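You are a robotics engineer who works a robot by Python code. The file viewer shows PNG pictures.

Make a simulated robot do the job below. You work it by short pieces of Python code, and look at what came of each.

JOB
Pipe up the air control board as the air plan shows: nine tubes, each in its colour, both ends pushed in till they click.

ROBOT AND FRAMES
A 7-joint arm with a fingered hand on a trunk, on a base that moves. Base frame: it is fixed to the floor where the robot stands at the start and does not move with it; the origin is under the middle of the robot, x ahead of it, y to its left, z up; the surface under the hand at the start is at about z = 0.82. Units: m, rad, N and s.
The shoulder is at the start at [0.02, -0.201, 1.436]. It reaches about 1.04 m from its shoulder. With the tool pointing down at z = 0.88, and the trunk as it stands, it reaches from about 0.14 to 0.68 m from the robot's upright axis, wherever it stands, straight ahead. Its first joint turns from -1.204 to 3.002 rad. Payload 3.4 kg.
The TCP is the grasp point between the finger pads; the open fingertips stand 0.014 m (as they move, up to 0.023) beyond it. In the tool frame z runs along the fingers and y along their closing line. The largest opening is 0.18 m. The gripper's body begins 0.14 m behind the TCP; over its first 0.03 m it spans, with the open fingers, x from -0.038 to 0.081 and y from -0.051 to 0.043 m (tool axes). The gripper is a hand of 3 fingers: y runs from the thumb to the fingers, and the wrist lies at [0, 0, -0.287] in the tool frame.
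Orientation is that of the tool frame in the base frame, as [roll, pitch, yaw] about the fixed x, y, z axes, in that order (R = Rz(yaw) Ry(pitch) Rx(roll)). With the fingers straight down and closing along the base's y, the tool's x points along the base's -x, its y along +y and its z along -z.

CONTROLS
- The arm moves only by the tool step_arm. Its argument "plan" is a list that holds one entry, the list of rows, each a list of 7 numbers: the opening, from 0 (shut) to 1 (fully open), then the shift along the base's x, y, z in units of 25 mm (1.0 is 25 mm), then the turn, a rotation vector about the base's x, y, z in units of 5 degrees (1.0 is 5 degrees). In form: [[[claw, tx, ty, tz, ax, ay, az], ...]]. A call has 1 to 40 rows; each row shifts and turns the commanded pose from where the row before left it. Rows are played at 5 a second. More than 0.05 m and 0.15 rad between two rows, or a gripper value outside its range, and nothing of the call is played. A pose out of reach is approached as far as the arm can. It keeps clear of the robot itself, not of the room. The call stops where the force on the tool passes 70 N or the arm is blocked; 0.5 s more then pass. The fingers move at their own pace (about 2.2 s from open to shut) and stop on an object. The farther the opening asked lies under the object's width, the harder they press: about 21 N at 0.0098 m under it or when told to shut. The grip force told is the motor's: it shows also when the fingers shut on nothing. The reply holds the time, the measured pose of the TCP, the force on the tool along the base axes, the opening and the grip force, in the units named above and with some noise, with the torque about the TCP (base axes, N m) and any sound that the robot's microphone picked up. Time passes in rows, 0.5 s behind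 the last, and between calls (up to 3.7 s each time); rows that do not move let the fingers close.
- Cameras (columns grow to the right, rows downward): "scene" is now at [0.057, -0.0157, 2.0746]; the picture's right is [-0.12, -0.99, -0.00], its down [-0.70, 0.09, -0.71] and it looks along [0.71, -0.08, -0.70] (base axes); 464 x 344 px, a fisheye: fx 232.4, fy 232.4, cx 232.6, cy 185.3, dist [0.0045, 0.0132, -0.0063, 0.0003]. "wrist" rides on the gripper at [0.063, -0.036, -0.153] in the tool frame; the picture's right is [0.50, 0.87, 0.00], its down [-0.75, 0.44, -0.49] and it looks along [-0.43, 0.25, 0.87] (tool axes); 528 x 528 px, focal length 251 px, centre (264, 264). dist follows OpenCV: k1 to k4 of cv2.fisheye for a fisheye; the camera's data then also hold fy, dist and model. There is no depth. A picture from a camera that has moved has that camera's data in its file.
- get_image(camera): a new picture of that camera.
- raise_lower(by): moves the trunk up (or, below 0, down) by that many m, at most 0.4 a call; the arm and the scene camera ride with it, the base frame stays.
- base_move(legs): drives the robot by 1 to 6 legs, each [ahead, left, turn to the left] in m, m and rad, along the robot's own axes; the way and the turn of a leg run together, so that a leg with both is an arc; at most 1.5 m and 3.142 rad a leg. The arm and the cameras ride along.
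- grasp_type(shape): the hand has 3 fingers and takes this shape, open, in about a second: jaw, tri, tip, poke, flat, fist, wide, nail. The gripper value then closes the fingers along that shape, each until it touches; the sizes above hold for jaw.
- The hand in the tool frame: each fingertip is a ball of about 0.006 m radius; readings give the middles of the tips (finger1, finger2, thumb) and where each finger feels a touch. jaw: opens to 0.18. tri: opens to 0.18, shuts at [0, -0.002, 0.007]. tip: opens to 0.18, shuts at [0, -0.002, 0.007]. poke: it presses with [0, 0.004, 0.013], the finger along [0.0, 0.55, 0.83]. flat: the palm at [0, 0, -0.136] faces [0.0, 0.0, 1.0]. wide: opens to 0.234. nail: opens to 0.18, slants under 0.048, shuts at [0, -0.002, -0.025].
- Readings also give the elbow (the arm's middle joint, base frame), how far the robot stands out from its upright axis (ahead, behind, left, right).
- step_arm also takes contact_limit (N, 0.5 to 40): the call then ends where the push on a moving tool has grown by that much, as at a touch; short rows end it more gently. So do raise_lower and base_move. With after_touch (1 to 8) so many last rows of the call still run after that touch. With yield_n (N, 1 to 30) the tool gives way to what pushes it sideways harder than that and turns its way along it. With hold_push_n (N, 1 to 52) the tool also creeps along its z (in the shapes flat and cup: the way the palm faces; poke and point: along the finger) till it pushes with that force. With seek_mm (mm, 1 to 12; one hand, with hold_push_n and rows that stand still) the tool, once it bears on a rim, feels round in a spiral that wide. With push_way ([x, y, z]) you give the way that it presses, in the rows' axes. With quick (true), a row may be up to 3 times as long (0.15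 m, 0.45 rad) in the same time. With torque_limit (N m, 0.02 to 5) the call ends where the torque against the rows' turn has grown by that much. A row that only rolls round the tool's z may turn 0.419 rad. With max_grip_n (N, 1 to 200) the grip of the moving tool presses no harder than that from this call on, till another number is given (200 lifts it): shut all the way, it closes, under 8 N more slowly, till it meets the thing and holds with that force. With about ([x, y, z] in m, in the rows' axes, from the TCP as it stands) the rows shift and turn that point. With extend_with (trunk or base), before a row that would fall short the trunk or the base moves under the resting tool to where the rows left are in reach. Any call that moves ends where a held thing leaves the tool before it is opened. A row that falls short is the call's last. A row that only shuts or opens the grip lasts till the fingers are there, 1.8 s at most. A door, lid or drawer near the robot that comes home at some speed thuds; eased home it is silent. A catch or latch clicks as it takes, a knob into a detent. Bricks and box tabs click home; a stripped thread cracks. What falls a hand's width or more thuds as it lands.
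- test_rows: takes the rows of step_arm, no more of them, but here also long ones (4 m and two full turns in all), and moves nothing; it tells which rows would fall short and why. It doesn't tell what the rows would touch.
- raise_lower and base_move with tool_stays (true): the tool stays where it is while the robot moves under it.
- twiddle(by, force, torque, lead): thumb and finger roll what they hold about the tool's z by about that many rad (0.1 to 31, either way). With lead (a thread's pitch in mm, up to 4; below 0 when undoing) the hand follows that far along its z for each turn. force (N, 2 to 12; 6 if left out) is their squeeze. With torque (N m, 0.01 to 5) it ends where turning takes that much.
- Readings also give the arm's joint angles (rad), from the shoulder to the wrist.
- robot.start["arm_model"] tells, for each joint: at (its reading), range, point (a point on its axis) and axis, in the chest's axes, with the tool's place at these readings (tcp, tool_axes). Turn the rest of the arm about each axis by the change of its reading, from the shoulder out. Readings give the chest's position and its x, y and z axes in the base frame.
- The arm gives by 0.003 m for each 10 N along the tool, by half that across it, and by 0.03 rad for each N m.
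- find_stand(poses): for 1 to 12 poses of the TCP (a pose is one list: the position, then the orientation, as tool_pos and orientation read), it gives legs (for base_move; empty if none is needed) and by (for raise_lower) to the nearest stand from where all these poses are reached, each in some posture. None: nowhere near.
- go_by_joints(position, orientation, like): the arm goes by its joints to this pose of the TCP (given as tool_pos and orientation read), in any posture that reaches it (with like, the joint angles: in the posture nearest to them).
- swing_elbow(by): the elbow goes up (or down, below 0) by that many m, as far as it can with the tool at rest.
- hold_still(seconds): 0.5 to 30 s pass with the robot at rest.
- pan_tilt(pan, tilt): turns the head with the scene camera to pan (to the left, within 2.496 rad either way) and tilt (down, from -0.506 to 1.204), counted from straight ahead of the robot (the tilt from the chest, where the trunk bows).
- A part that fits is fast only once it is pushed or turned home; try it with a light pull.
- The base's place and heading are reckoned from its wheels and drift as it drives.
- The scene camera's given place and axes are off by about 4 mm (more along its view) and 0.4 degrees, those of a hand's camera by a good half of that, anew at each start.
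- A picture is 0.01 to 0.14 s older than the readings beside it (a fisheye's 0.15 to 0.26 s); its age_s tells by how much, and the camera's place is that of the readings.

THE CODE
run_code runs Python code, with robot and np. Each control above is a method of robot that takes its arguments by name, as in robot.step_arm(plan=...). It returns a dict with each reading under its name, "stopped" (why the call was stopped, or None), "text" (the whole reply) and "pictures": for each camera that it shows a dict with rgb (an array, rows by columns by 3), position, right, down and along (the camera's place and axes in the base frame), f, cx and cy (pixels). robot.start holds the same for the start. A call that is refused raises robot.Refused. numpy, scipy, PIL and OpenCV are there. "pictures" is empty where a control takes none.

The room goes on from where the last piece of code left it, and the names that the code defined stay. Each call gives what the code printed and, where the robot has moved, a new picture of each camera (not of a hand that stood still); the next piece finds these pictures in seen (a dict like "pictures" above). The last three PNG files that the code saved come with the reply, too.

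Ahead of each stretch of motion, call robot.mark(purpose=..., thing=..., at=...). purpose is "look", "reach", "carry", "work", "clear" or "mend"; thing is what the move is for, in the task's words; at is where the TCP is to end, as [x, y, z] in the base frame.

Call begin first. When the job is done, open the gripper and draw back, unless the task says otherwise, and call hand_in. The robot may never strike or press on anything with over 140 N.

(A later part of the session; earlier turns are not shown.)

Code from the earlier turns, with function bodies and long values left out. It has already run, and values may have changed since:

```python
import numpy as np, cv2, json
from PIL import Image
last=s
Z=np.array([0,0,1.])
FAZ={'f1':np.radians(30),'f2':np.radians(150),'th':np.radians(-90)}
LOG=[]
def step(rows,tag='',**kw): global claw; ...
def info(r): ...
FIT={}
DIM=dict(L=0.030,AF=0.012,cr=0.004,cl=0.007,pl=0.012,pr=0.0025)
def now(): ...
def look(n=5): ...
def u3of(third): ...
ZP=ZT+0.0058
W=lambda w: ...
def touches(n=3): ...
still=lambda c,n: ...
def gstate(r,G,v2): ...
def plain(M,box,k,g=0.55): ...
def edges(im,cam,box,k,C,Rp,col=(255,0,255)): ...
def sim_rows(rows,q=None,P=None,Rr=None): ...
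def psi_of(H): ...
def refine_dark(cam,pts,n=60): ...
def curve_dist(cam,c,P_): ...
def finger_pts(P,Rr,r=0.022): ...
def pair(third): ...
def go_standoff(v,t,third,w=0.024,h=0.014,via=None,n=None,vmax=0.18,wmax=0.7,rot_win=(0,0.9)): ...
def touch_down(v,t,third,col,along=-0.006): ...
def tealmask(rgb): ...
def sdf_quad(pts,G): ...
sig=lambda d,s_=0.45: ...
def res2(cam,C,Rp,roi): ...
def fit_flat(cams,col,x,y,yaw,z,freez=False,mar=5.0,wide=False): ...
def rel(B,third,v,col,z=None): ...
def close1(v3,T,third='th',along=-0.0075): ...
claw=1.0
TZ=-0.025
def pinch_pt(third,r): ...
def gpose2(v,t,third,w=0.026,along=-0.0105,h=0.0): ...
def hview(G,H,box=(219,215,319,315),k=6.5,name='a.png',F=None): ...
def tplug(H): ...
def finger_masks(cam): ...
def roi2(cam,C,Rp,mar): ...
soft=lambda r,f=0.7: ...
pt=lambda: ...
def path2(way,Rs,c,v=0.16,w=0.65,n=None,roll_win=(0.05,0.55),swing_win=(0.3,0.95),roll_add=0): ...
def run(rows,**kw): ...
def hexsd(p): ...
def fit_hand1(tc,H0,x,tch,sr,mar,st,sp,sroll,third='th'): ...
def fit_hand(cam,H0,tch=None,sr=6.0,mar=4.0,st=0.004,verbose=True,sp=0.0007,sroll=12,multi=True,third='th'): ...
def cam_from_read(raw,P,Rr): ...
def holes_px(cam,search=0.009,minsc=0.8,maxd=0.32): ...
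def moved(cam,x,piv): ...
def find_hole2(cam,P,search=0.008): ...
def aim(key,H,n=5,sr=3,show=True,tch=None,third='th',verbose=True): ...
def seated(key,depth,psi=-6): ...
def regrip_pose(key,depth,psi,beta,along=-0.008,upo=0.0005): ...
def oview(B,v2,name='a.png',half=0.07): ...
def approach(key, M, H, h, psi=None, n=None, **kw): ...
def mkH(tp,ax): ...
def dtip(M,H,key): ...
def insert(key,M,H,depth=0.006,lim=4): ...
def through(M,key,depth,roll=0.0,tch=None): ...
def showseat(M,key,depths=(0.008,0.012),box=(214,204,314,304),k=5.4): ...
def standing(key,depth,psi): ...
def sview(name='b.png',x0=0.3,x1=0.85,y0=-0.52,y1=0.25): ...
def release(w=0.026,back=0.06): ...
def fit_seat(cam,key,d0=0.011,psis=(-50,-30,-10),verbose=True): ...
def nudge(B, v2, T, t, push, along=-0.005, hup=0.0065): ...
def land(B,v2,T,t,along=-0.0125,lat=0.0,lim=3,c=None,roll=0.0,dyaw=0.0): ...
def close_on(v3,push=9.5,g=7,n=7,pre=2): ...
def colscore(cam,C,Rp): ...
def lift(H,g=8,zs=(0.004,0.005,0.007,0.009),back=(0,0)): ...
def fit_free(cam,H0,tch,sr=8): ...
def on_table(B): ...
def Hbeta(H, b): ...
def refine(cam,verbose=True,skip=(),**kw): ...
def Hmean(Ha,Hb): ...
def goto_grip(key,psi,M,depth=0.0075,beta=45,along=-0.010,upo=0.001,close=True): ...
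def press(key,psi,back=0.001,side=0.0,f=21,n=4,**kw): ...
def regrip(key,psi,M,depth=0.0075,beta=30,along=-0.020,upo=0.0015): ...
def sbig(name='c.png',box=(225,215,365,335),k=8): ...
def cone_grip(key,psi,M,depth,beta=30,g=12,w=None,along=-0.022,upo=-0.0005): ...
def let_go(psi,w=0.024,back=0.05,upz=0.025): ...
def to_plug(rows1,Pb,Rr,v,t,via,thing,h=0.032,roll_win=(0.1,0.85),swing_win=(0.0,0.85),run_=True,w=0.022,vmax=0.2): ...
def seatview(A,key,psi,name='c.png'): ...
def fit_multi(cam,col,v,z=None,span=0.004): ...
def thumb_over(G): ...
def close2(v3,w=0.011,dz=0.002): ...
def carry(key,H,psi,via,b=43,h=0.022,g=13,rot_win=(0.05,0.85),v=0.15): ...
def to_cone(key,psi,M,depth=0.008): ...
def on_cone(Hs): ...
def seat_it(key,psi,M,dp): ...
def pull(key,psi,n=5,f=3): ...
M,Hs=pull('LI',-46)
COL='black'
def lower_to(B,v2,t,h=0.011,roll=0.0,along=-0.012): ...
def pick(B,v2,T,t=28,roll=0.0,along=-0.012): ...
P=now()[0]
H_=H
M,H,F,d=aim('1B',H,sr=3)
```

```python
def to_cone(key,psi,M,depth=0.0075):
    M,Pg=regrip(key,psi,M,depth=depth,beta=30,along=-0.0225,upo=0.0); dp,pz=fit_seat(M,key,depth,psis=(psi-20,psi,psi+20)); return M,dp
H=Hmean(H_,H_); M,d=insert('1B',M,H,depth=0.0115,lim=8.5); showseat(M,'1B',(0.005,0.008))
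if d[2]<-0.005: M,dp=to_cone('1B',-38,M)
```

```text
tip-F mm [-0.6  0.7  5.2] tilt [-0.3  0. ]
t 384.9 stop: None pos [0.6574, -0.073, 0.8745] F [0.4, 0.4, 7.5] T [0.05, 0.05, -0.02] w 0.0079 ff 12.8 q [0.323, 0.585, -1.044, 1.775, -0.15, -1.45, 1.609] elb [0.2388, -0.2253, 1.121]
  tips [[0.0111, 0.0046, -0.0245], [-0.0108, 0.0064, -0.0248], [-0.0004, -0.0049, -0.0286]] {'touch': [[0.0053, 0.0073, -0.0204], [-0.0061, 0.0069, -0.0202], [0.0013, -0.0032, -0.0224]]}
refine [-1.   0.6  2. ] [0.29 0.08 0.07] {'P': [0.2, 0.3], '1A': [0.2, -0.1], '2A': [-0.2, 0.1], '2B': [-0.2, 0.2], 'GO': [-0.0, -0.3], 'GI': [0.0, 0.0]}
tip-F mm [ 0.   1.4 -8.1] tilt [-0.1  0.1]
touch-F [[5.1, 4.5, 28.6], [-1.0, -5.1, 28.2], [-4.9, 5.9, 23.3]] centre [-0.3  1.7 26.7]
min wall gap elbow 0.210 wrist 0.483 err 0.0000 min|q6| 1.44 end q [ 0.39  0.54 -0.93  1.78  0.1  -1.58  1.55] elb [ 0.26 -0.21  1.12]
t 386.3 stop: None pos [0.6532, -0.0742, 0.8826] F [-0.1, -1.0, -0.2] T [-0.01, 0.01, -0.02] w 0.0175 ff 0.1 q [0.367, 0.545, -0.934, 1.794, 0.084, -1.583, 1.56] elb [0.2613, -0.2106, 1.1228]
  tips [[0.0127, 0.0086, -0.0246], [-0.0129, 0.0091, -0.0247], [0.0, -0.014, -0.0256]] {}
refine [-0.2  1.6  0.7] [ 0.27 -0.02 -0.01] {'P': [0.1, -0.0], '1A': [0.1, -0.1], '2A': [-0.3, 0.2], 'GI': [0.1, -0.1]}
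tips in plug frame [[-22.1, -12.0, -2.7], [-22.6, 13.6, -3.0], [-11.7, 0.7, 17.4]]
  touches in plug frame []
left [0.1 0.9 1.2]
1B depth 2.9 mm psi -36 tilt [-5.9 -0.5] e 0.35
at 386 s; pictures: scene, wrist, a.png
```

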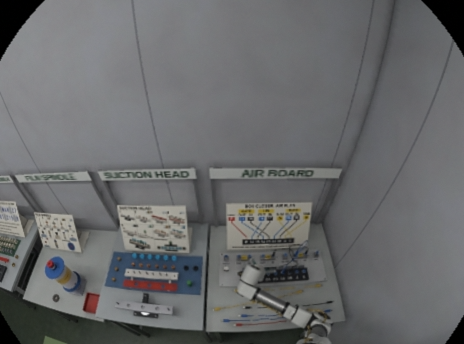

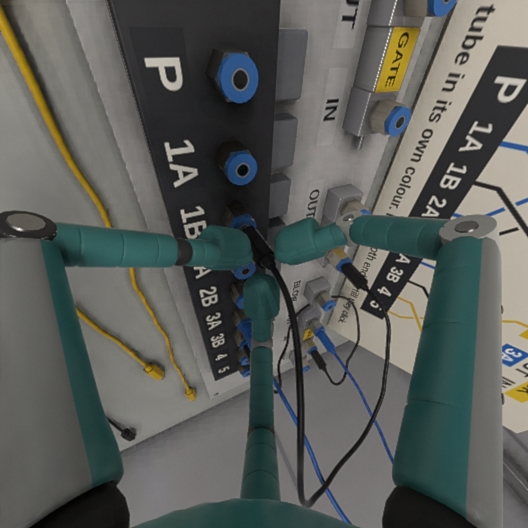

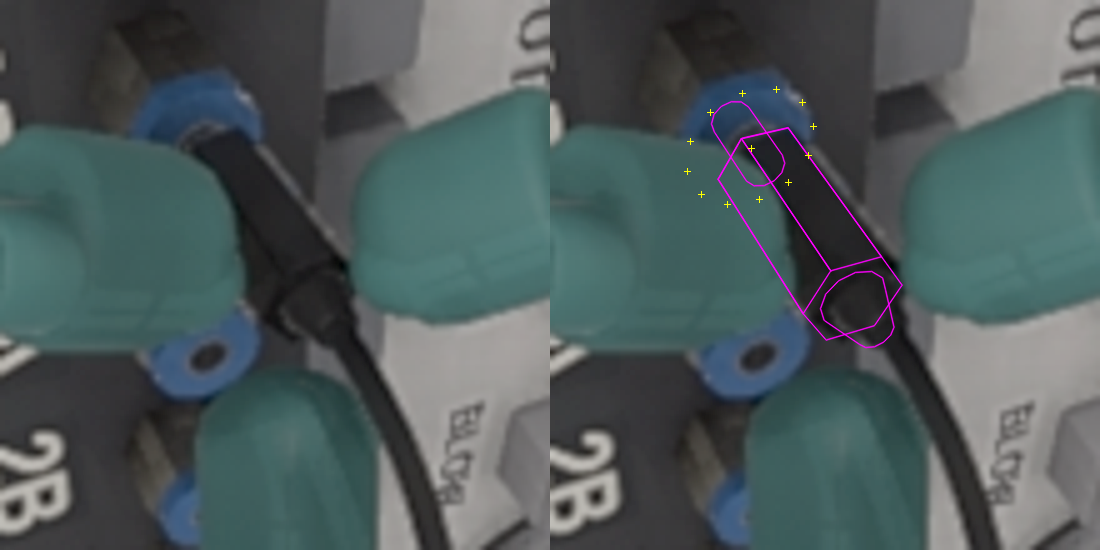

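```python
def seat_it(key,psi,M,dp=0.0075):
    M,Hs=cone_grip(key,psi,M,dp,along=-0.0225,upo=0.0005)
    if not on_cone(Hs): return M,None
    for it in range(3):
        f=((np.array(last['fingertips'])[:2]-Hs[0])@Hs[1]).mean(0); back=np.clip((0.002 if it==0 else 0.0012)-f[2],-0.003,0.003); side=np.clip(f[1],-0.002,0.002)
        print('pair lateral %.1f up %.1f'%(f[1]*1000,f[2]*1000)); M,Hs=press(key,psi,back,side=side,f=22,n=5 if it==0 else 4)
        if last.get('heard') or not on_cone(Hs): break
    return M,last.get('heard')
print(np.round(Hs[1],2)); print(np.round(seated('1B',0.0075,-38)[1],2))
```

```text
[[ 0.   -1.   -0.  ]
 [-0.5   0.   -0.87]
 [ 0.87  0.   -0.5 ]]
[[-0.   -0.62 -0.79]
 [-0.   -0.79  0.62]
 [-1.    0.   -0.  ]]
at 386 s; pictures: none, as the robot has not moved
```

```python
M,heard=seat_it('1B',-38,M); print(heard)
```

```text
t 388.2 stop: None pos [0.6552, -0.0728, 0.8844] F [0.0, 0.7, 2.6] T [0.02, 0.03, 0.0] w 0.0004 ff 12.7 q [0.37, 0.543, -0.932, 1.798, 0.084, -1.59, 1.56] elb [0.2613, -0.2093, 1.123]
  tips [[0.0079, 0.0051, -0.0227], [-0.0083, 0.0043, -0.024], [0.0008, -0.0015, -0.0277]] {'mean force': [-0.1, -0.19, 2.37], 'touch': [[0.0031, 0.004, -0.0191], [-0.0037, 0.0028, -0.0197], [-0.0018, 0.0006, -0.0222]]}
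refine [-0.3  0.6  0.5] [ 0.11 -0.03  0.15] {'P': [-0.0, -0.2], '1A': [-0.1, 0.2], 'GI': [0.1, -0.0]}
tips in plug frame [[-21.2, -8.5, -0.7], [-21.9, 7.7, 0.7], [-22.2, -1.4, 7.5]]
  touches in plug frame [[-17.5, -3.7, -1.6], [-17.4, 3.1, -0.2], [-18.5, 1.2, 2.9]]
finger sep 16.2 along -21.5 ok True
pair lateral -0.4 up -0.0
t 389.7 stop: None pos [0.6537, -0.0732, 0.8781] F [-1.9, -1.2, 19.8] T [0.04, 0.05, 0.0] w 0.0015 ff 12.2 q [0.361, 0.536, -0.934, 1.775, 0.066, -1.564, 1.566] elb [0.2593, -0.2071, 1.1189]
  tips [[0.0072, 0.0061, -0.0258], [-0.0082, 0.0059, -0.0251], [-0.0004, -0.0008, -0.0304]] {'mean force': [-0.22, -0.71, 13.02], 'touch': [[0.0031, 0.0056, -0.0205], [-0.004, 0.0057, -0.0201], [-0.0007, 0.0018, -0.0228]], 'heard': 'snap'}
side force along heading 0.3, across -0.7
refine [ 0.4 -0.2  1.4] [ 0.01 -0.2   0.18] {'P': [0.1, -0.1], '1A': [-0.1, 0.4], 'GI': [0.1, -0.1]}
tips in plug frame [[-21.3, -7.8, 0.8], [-20.6, 7.6, 0.6], [-21.7, -0.2, 9.1]]
  touches in plug frame [[-16.5, -3.7, -1.5], [-16.2, 3.4, -1.8], [-16.5, 0.1, 2.9]]
snap
at 390 s; pictures: scene, wrist, a.png
```

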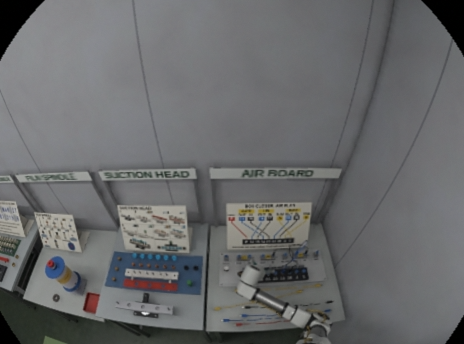

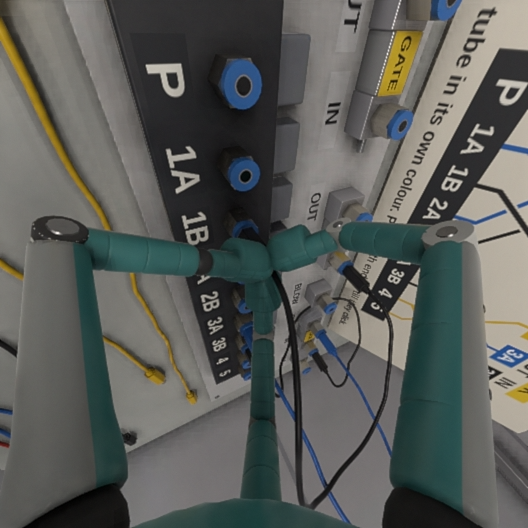

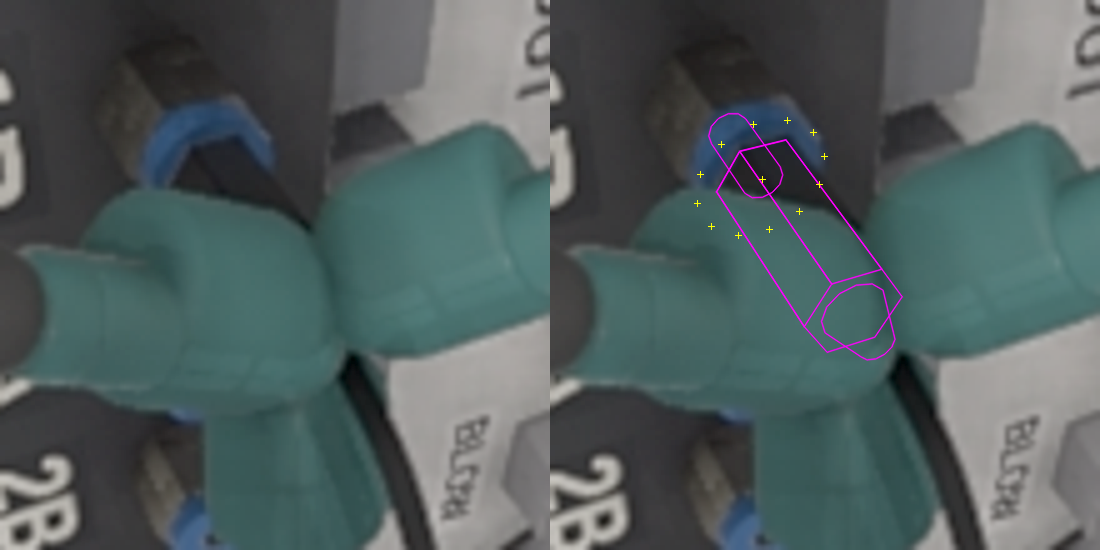

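```python
def gap_of(o): 
    wall=lambda p:p[1]-(-0.55+(0.63-p[0])*0.105)-0.075
    return min(min(wall(x[2]),wall(x[3])) for x in o)
M,Hs=pull('1B',-38,n=4)
rows1,Pb,Rr=let_go(-38,back=0.06,upz=0.03); r=step(rows1); info(r); A=refine(look(5),minsc=0.7); Image.fromarray(cv2.resize(A['rgb'],None,fx=2,fy=2,interpolation=cv2.INTER_CUBIC)).save('a.png'); S=sbig(); SA=(S,A); sview();
```

```text
t 391.1 stop: None pos [0.6545, -0.0731, 0.8855] F [1.2, 0.4, 0.0] T [0.01, -0.06, 0.04] w 0.0 ff 5.2 q [0.363, 0.539, -0.925, 1.803, 0.077, -1.597, 1.555] elb [0.258, -0.2116, 1.1187]
  tips [[0.0061, 0.0019, -0.024], [-0.0063, 0.0018, -0.0246], [0.001, -0.0022, -0.0259]] {'mean force': [0.99, -1.07, 4.05]}
refine [ 0.1  1.  -0.2] [0.17 0.   0.07] {'P': [0.0, -0.1], '1A': [-0.0, -0.0], 'GI': [-0.0, -0.0]}
tips in plug frame [[-26.1, -6.3, 3.9], [-26.6, 6.1, 4.3], [-25.7, -1.2, 8.4]]
  touches in plug frame []
t 393.4 stop: None pos [0.6055, -0.0361, 0.9179] F [0.2, -0.1, 0.6] T [-0.02, 0.0, 0.0] w 0.0239 ff 0.1 q [0.312, 0.51, -0.942, 1.976, 0.019, -1.763, 1.588] elb [0.2418, -0.1985, 1.1068]
  tips [[0.0165, 0.0089, -0.0252], [-0.016, 0.0091, -0.0249], [0.0004, -0.0177, -0.0231]] {}
refine [-0.8  0.8  2.2] [ 0.3  -0.02  0.03] {'P': [0.3, 0.1], '1A': [0.1, 0.1], '2A': [-0.7, 0.4], 'GO': [0.1, -0.2], 'GI': [-0.0, -0.0]}
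at 393 s; pictures: scene, wrist, a.png, c.png, b.png
```

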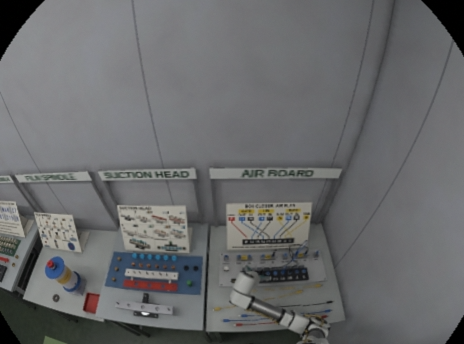

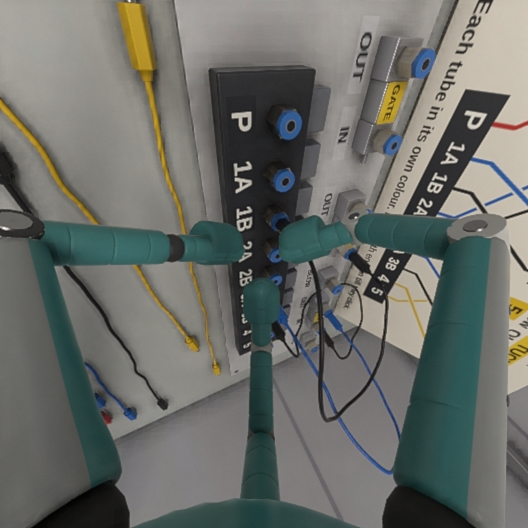

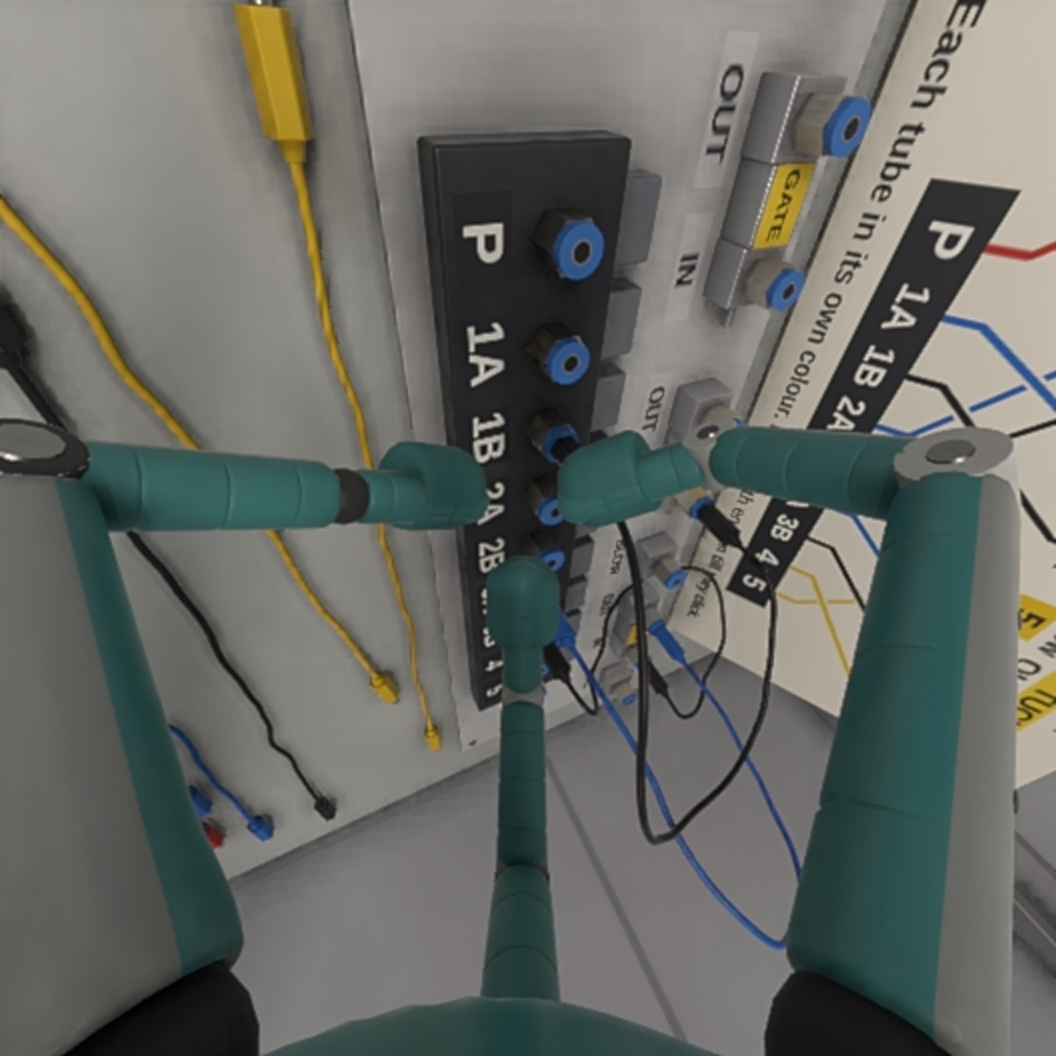

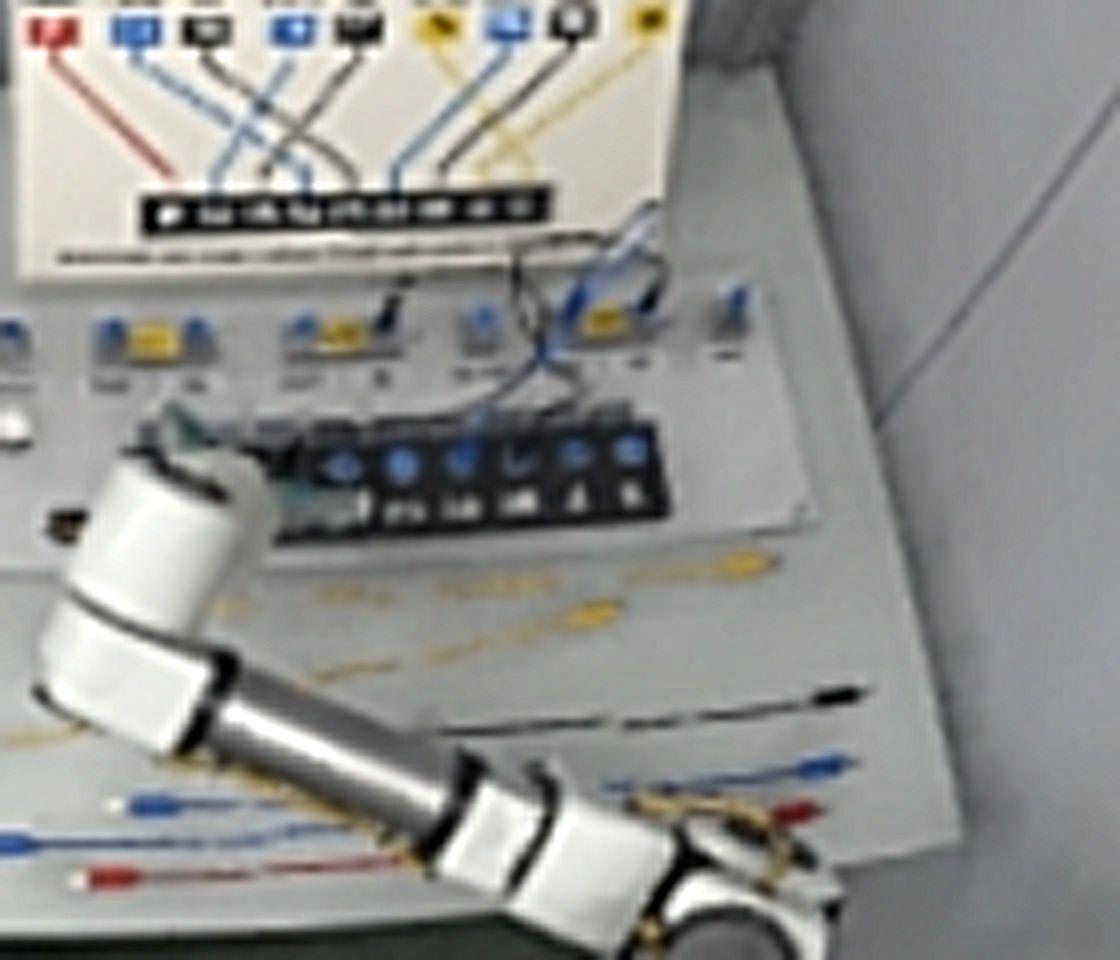

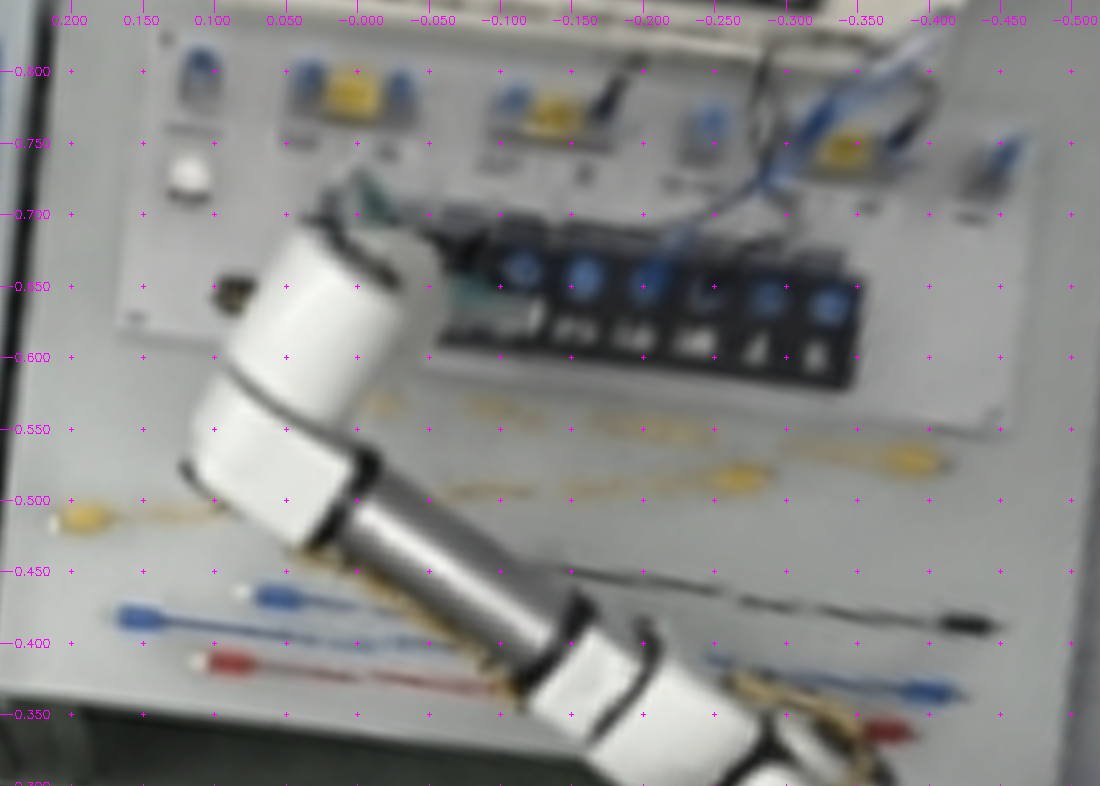

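```python
S=sview(); sbig(); print(now())
```

```text
(array([ 0.60675539, -0.0331813 ,  0.91742672]), array([[ 0.61692908,  0.68210935,  0.39258801],
       [ 0.78699783, -0.53104193, -0.31405236],
       [-0.00573736,  0.50271395, -0.86443379]]))
at 393 s; pictures: b.png, c.png
```

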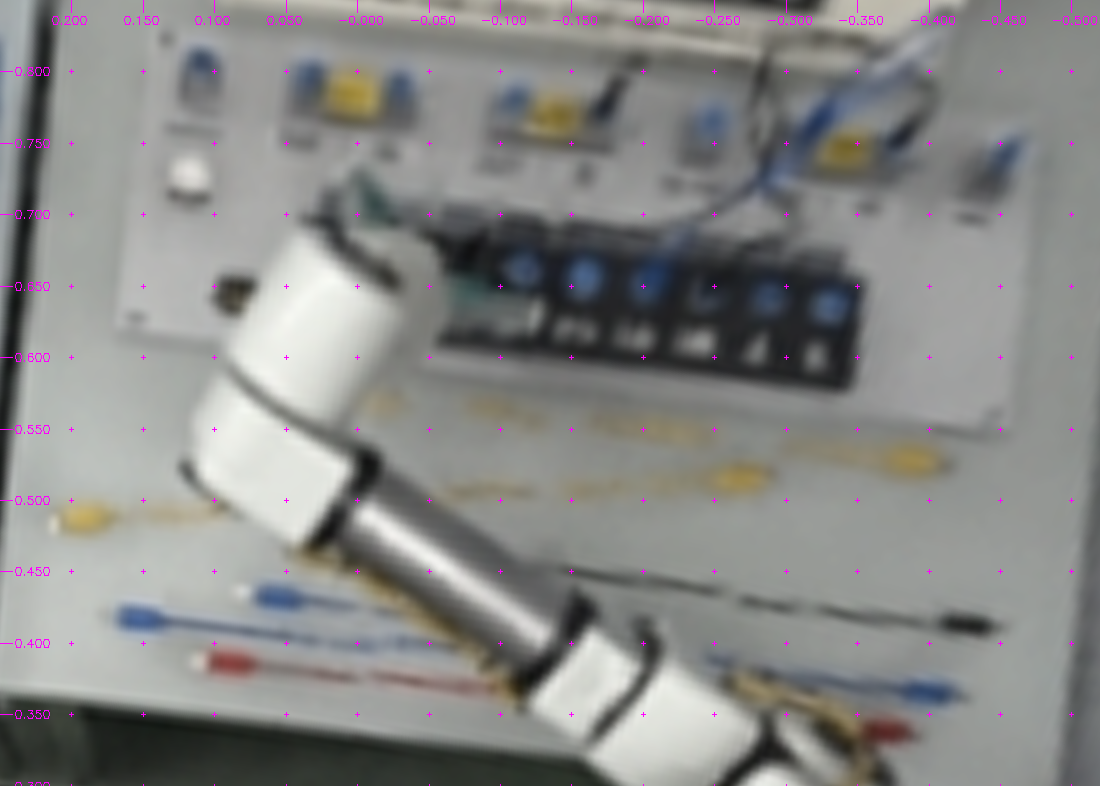

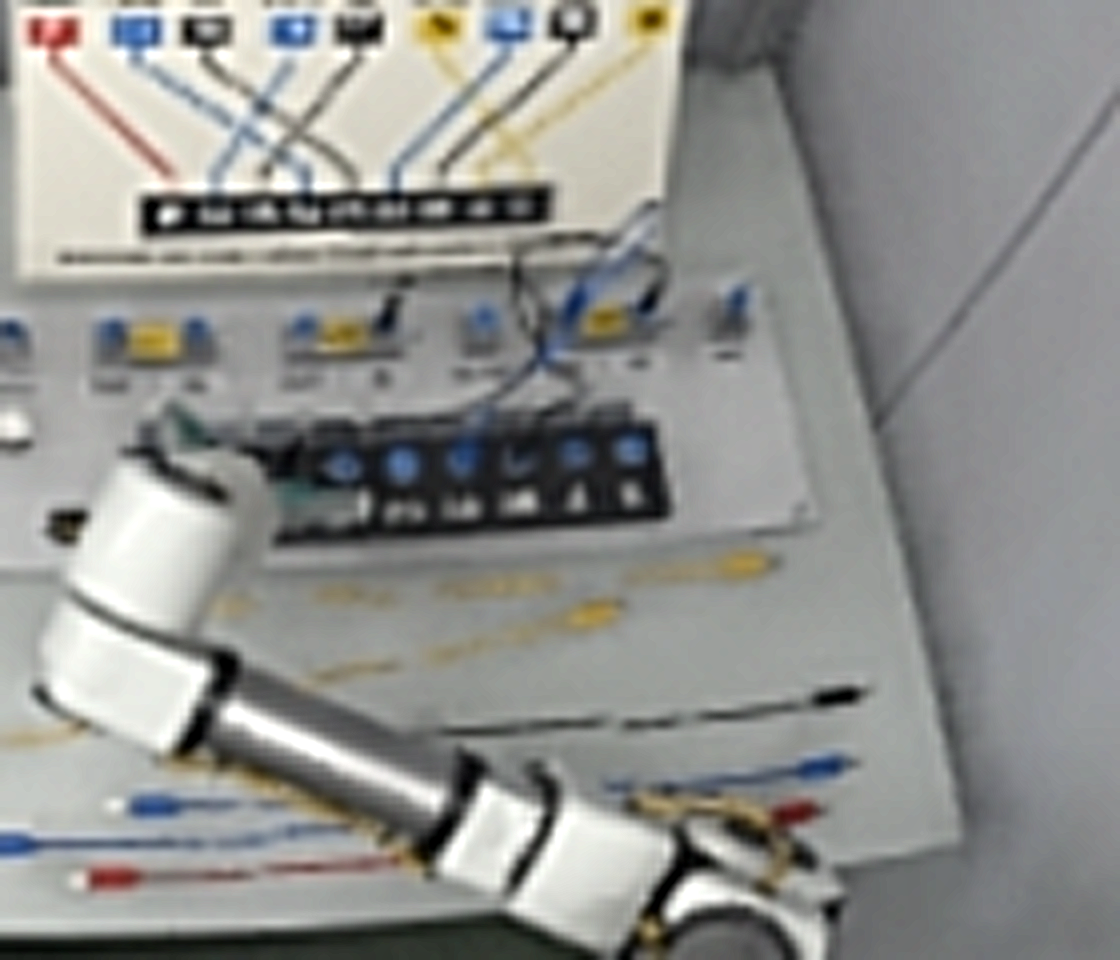

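```python
import types
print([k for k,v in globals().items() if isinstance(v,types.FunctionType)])
A=refine(look(5),minsc=0.7); Image.fromarray(cv2.resize(A['rgb'],None,fx=2,fy=2,interpolation=cv2.INTER_CUBIC)).save('a.png')
print(last['joint angles'], claw, COL)
```

```text
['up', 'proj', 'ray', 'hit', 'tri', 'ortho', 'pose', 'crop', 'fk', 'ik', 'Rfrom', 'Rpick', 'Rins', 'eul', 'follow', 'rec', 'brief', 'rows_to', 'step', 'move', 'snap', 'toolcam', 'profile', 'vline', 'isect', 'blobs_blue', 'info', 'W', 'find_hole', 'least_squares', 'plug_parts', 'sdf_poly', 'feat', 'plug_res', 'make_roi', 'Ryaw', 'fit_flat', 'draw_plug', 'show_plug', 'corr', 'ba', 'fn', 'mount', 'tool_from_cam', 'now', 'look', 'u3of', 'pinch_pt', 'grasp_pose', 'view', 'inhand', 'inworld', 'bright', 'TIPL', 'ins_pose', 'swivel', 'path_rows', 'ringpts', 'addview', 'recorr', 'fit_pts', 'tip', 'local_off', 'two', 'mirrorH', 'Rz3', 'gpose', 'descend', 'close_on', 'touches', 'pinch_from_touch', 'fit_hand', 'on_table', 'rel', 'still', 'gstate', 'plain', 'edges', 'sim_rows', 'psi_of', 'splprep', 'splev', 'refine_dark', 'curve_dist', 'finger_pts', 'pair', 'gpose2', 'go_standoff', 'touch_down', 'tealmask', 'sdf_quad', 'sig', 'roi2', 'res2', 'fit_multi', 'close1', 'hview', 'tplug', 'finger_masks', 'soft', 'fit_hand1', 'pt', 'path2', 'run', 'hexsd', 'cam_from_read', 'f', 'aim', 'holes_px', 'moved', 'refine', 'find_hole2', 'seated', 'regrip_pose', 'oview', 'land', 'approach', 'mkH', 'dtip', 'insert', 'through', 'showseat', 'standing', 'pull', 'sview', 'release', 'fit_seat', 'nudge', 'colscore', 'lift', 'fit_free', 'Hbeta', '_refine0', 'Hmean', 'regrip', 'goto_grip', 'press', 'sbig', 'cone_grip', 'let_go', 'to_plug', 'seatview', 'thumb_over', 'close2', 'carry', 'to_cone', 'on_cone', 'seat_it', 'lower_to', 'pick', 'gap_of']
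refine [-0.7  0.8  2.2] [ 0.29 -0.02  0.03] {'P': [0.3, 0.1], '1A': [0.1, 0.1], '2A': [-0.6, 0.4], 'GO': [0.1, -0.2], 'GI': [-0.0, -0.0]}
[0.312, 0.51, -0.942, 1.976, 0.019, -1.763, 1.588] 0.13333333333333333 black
at 393 s; pictures: a.png
```

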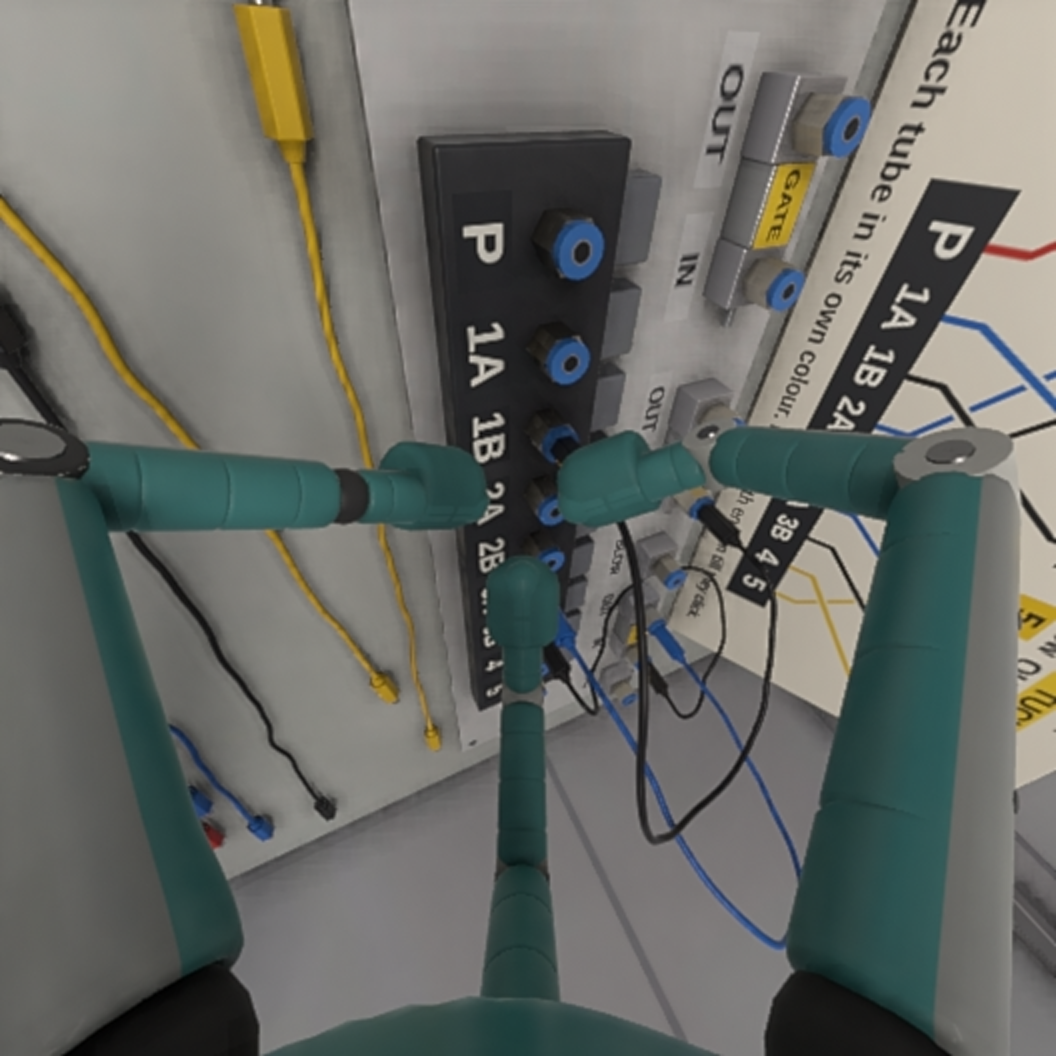

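```python
def hand_at(key,psi,beta,depth,along):
    Pg,Rg=regrip_pose(key,depth,psi,beta,along=along,upo=0.0)
    fp={}
    for f in FAZ:
        u=u3of(f); r=0.010
        fp[f]=[Pg+Rg@(u*x+Z*z_) for x,z_ in ((r,-0.025),(r+0.04,-0.036),(0.068,-0.085),(0.03,-0.145))]
    return Pg,Rg,fp
print(DIM,FAZ,TZ)
for beta,depth,al in ((44,0.0075,-0.012),(30,0.012,-0.0225)):
    Pg,Rg,fp=hand_at('4',0,beta,depth,al)
    print(beta,{f:np.round(1000*(np.array(p)-FIT['4'])).tolist() for f,p in fp.items()})
# earlier knuckle touches give the true knuckle places
for tag,r in LOG:
    for i,t in enumerate(r.get('touch',[]) or []):
        if t is not None and np.hypot(t[0],t[1])>0.03: print(r['time_s'],i,t,r['gripper_width'])
```

```text
{'L': 0.0278, 'AF': 0.0116, 'cr': 0.0044, 'cl': 0.0062, 'pl': 0.012, 'pr': 0.003} {'f1': np.float64(0.5235987755982988), 'f2': np.float64(2.6179938779914944), 'th': np.float64(-1.5707963267948966)} -0.025
44 {'f1': [[-1.0, 9.0, 30.0], [6.0, 43.0, 51.0], [-22.0, 59.0, 93.0], [-77.0, 26.0, 123.0]], 'f2': [[-1.0, -9.0, 30.0], [6.0, -43.0, 51.0], [-22.0, -59.0, 93.0], [-77.0, -26.0, 123.0]], 'th': [[-12.0, 0.0, 19.0], [-48.0, 0.0, -1.0], [-95.0, 0.0, 22.0], [-109.0, 0.0, 92.0]]}
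30 {'f1': [[-1.0, 9.0, 36.0], [11.0, 43.0, 55.0], [-6.0, 59.0, 102.0], [-52.0, 26.0, 145.0]], 'f2': [[-1.0, -9.0, 36.0], [11.0, -43.0, 55.0], [-6.0, -59.0, 102.0], [-52.0, -26.0, 145.0]], 'th': [[-14.0, 0.0, 28.0], [-54.0, 0.0, 18.0], [-94.0, 0.0, 51.0], [-91.0, 0.0, 122.0]]}
54.3 1 [-0.0334, 0.0164, -0.004] 0.0269
81.3 0 [0.0474, 0.0294, -0.026] 0.0351
90.9 1 [-0.0293, 0.0129, 0.0032] 0.0319
253.1 1 [-0.0439, 0.0273, -0.0304] 0.0225
298.2 2 [0.0022, -0.0898, -0.0851] 0.0193
at 393 s; pictures: none, as the robot has not moved
```

```python
COL='yellow'
Pb,Rr=now(); v=np.array([0.487,0.19,np.radians(93),ZP])
Pg,Rg=gpose2(v,28,'th',0.022,along=-0.0125,h=0.032); via=[np.array([0.56,0.04,0.96])]
rows2=path2([Pb]+via+[Pg+[0,0,0.06],Pg],[Rr,Rg],W(0.022),v=0.2,w=0.7,roll_win=(0.1,0.85),swing_win=(0,0.85)); g=gap_of(sim_rows(rows2)); print(g)
if g>0.04: A,B,v2,T=to_plug([],Pb,Rr,v,28,via,'left plug of a yellow tube')
```

```text
min wall gap elbow 0.235 wrist 0.504 err 0.0000 min|q6| 1.64 end q [ 0.    0.08 -0.46  1.89  0.51 -1.64  2.08] elb [ 0.15 -0.05  1.05]
0.2350399177861267
0 15
min wall gap elbow 0.235 wrist 0.504 err 0.0000 min|q6| 1.64 end q [ 0.    0.08 -0.46  1.89  0.51 -1.64  2.08] elb [ 0.15 -0.05  1.05]
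every row is in reach
t 396.8 stop: None pos [0.4858, 0.1938, 0.8402] F [-0.1, 0.3, 0.4] T [0.05, 0.03, 0.01] w 0.0224 ff 0.0 q [0.0, 0.091, -0.478, 1.906, 0.517, -1.632, 2.098] elb [0.1477, -0.0542, 1.0515]
  tips [[0.0153, 0.0087, -0.0253], [-0.0151, 0.0093, -0.0248], [0.0001, -0.017, -0.024]] {}
plug [0.4845 0.1907] 94.1 e 0.73 tips(al,lat,up) mm [[-14.9, -16.4, 33.0], [-14.6, 14.0, 32.2], [8.8, -1.7, 43.8]]
at 397 s; pictures: scene, wrist, b.png, a.png
```

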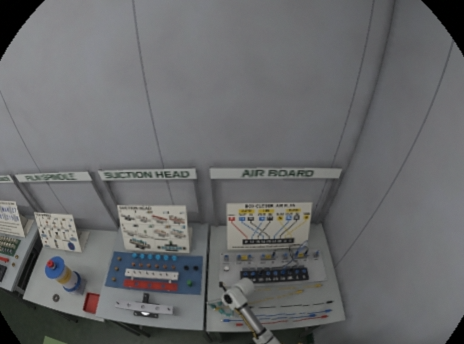

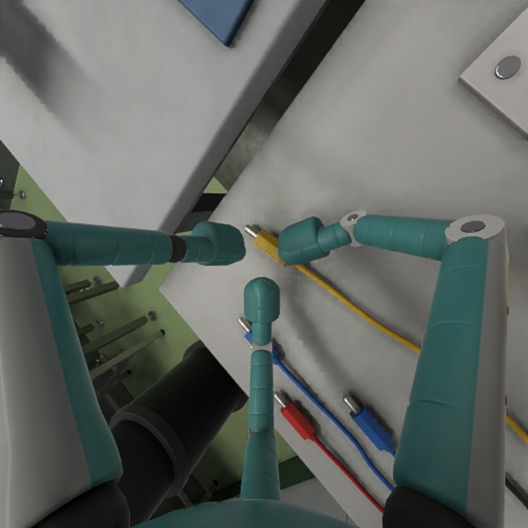

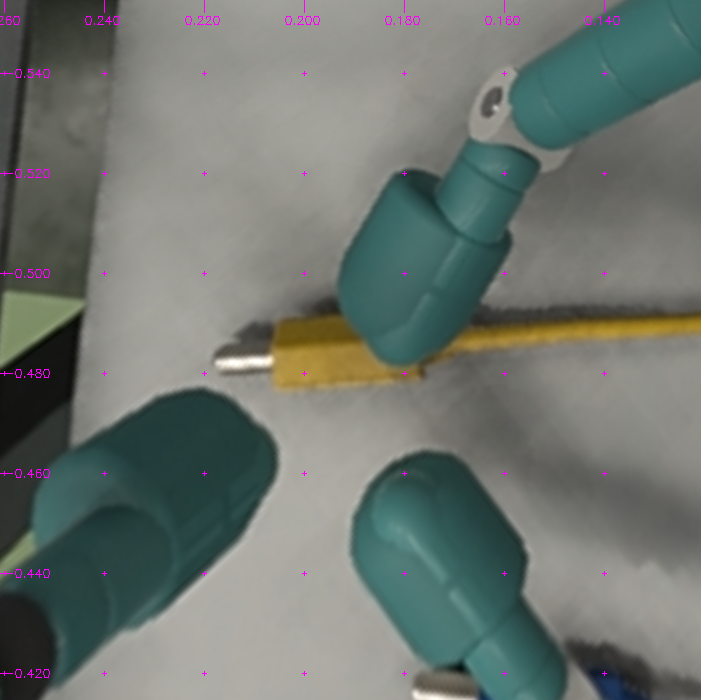

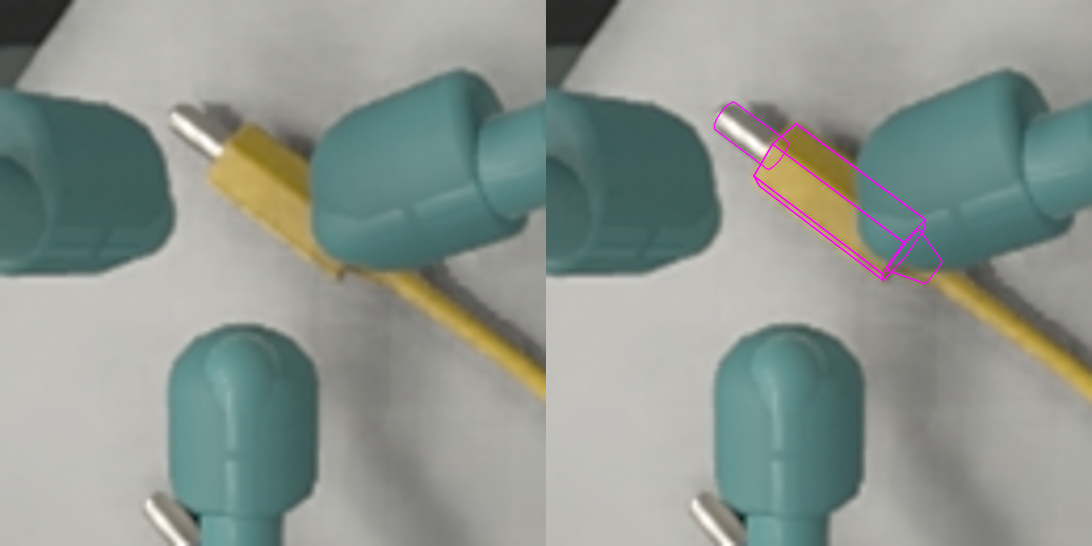

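```python
G,H,v4,T4=pick(B,v2,T,28)
```

```text
t 399.4 stop: stopped in row 11: the force on the tool changed by as much as was asked; the commanded pose now lies on the row's line, as far along as the tool got pos [0.4853, 0.1963, 0.8105] F [0.0, -0.5, 3.0] T [-0.09, 0.01, -0.01] w 0.0217 ff 0.0 q [-0.003, 0.091, -0.482, 1.826, 0.524, -1.562, 2.044] elb [0.146, -0.053, 1.0498]
  tips [[0.015, 0.0085, -0.0257], [-0.0152, 0.008, -0.025], [0.0001, -0.017, -0.024]] {'touch': [[0.0209, 0.0163, -0.0185], [-0.0203, 0.0158, -0.0188], None], 'stopped in row 11': "the force on the tool changed by as much as was asked; the commanded pose now lies on the row's line, as far along as the tool got"}
plug [0.485  0.1898] 93.9 e 1.06 tips(al,lat,up) mm [[-11.8, -15.0, 3.0], [-11.0, 15.2, 2.6], [11.5, -0.0, 13.6]]
dz 1.0
plug [0.4844 0.1901] 94.1 e 1.06 tips(al,lat,up) mm [[-12.2, -15.5, 4.0], [-11.3, 14.7, 3.6], [11.1, -0.6, 14.6]]
t 400.6 stop: None pos [0.4841, 0.1978, 0.8089] F [0.0, -1.2, 3.4] T [0.01, 0.01, -0.02] w 0.0161 ff 8.7 q [-0.005, 0.089, -0.482, 1.824, 0.524, -1.557, 2.042] elb [0.146, -0.0497, 1.048]
  tips [[0.0119, 0.0059, -0.0264], [-0.0114, 0.0048, -0.0264], [0.0001, -0.0113, -0.0277]] {'mean force': [0.34, 0.22, 4.88], 'touch': [[0.0064, 0.0072, -0.0217], [-0.0061, 0.0068, -0.0218], [0.0004, -0.01, -0.0208]]}
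  tips [[-7.6, -12.5, 4.2], [-6.6, 10.8, 4.7], [6.9, -0.7, 13.5]] touch [[-6.5, -7.0, -0.6], [-6.2, 5.5, -0.3], [9.1, -1.0, 6.9]]
thumb touch above fingers mm [7.4 7.2]
at 401 s; pictures: scene, wrist, a.png
```

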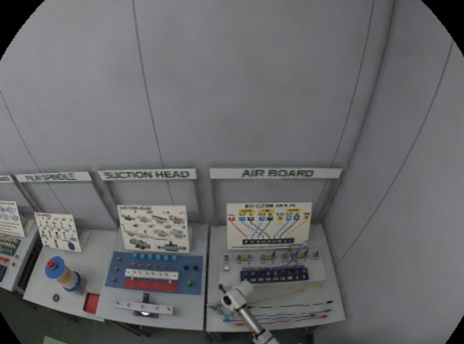

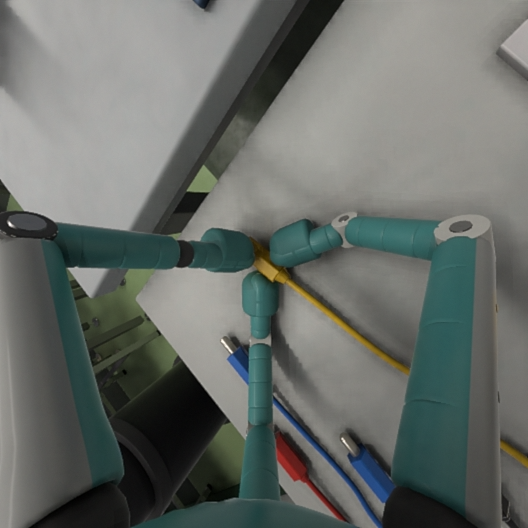

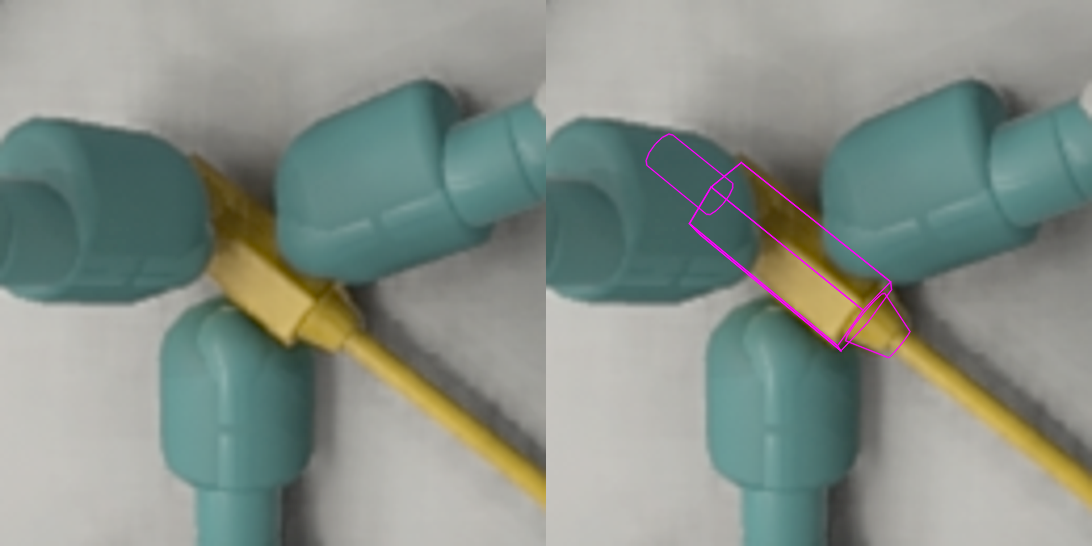

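```python
robot.mark(purpose='carry',thing='yellow plug to BLOW',at=(FIT['BLOW']+[0,0,0.02]).tolist())
G,H=lift(H,g=9,zs=(0.004,0.007,0.010,0.013,0.014),back=(0.003,-0.014))
```

```text
t 402.6 stop: None pos [0.4888, 0.1811, 0.8557] F [0.1, -0.2, -0.6] T [0.03, 0.0, 0.01] w 0.012 ff 8.8 q [0.007, 0.103, -0.445, 1.948, 0.553, -1.686, 2.082] elb [0.1523, -0.0612, 1.047]
  tips [[0.0118, 0.0037, -0.0251], [-0.0111, 0.0046, -0.0265], [0.0006, -0.0081, -0.0287]] {'touch': [[0.0072, 0.0064, -0.0212], [-0.0064, 0.0049, -0.0215], [-0.0008, -0.0057, -0.0218]]}
shift [ 2.4 -0.6 -0.4] rot [ 9.3  7.  -2.1] e 0.73 axis [ 0.026 -0.812  0.583] beta 54.3 tip [  0.7 -21.7  -2.6] touch [[-7.6, -7.5, -0.0], [-6.9, 6.1, -1.2], [1.7, 1.9, 6.1]]
at 403 s; pictures: scene, wrist, a.png
```

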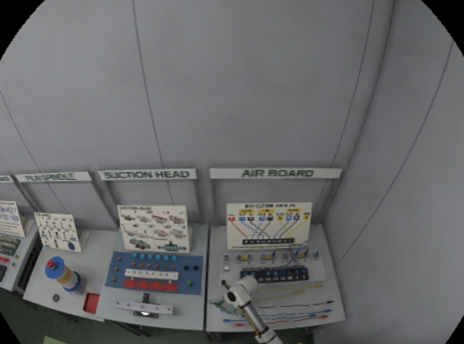

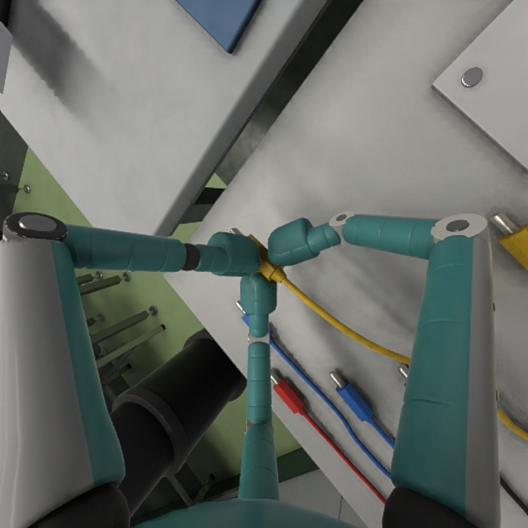

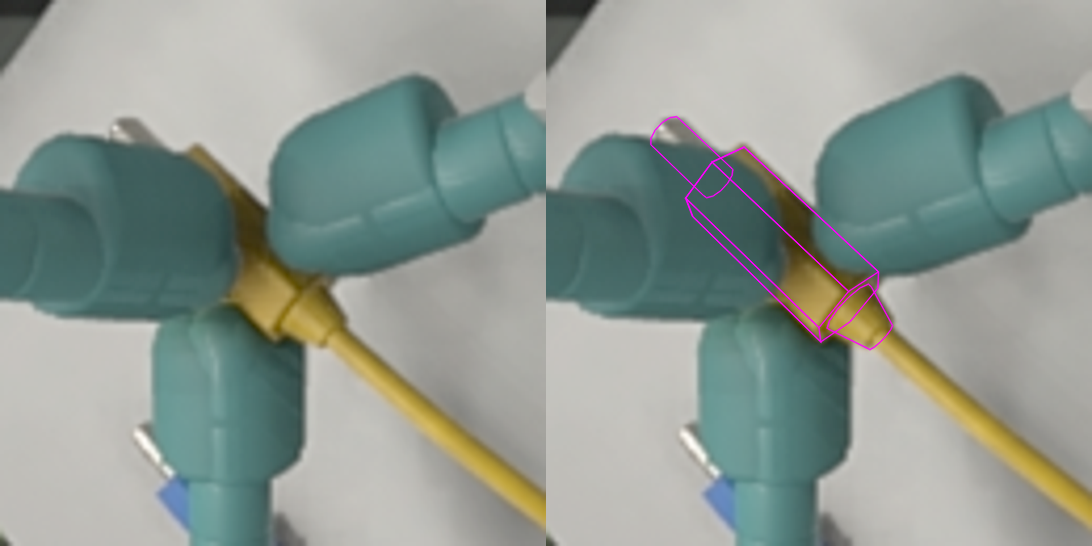

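```python
key='BLOW'; psi=-42
M,H=carry(key,H,psi,[np.array([0.53,0.10,1.03]),np.array([0.64,-0.10,1.10]),np.array([0.725,-0.215,1.03])],b=46)
```

```text
27 [ 0.756 -0.244  0.903]
min wall gap elbow 0.127 wrist 0.341 err 0.0002 min|q6| 1.12 end q [ 0.5   0.79 -1.04  1.54  0.02 -1.12  1.56] elb [ 0.27 -0.29  1.19]
every row is in reach
t 409.3 stop: None pos [0.7538, -0.2454, 0.9037] F [0.1, 0.4, -0.1] T [-0.01, 0.04, 0.01] w 0.0086 ff 12.6 q [0.632, 0.859, -1.274, 1.573, 0.054, -1.133, 1.712] elb [0.2905, -0.3057, 1.2186]
  tips [[0.0104, 0.0045, -0.0252], [-0.0113, 0.0038, -0.0237], [0.0005, -0.0051, -0.0291]] {'touch': [[0.006, 0.0061, -0.0199], [-0.0062, 0.0056, -0.0199], [-0.0019, -0.0031, -0.0232]]}
refine [-0.2 -0.4  0.3] [-0.11  0.01 -0.06] {'BLOW': [-0.0, 0.1]}
shift [ 1.  -0.8  0.1] rot [-1.2 -4.  -3.2] e 0.70 axis [ 0.092 -0.757  0.647] beta 49.7 tip [  3.2 -20.3   0.6] touch [[-7.1, -6.0, -0.7], [-7.8, 6.1, -2.2], [-3.0, 3.4, 6.5]]
tip-F mm [-0.   4.2 20.1] axis tilt deg [-0.7  4.8]
at 409 s; pictures: scene, wrist, a.png
```

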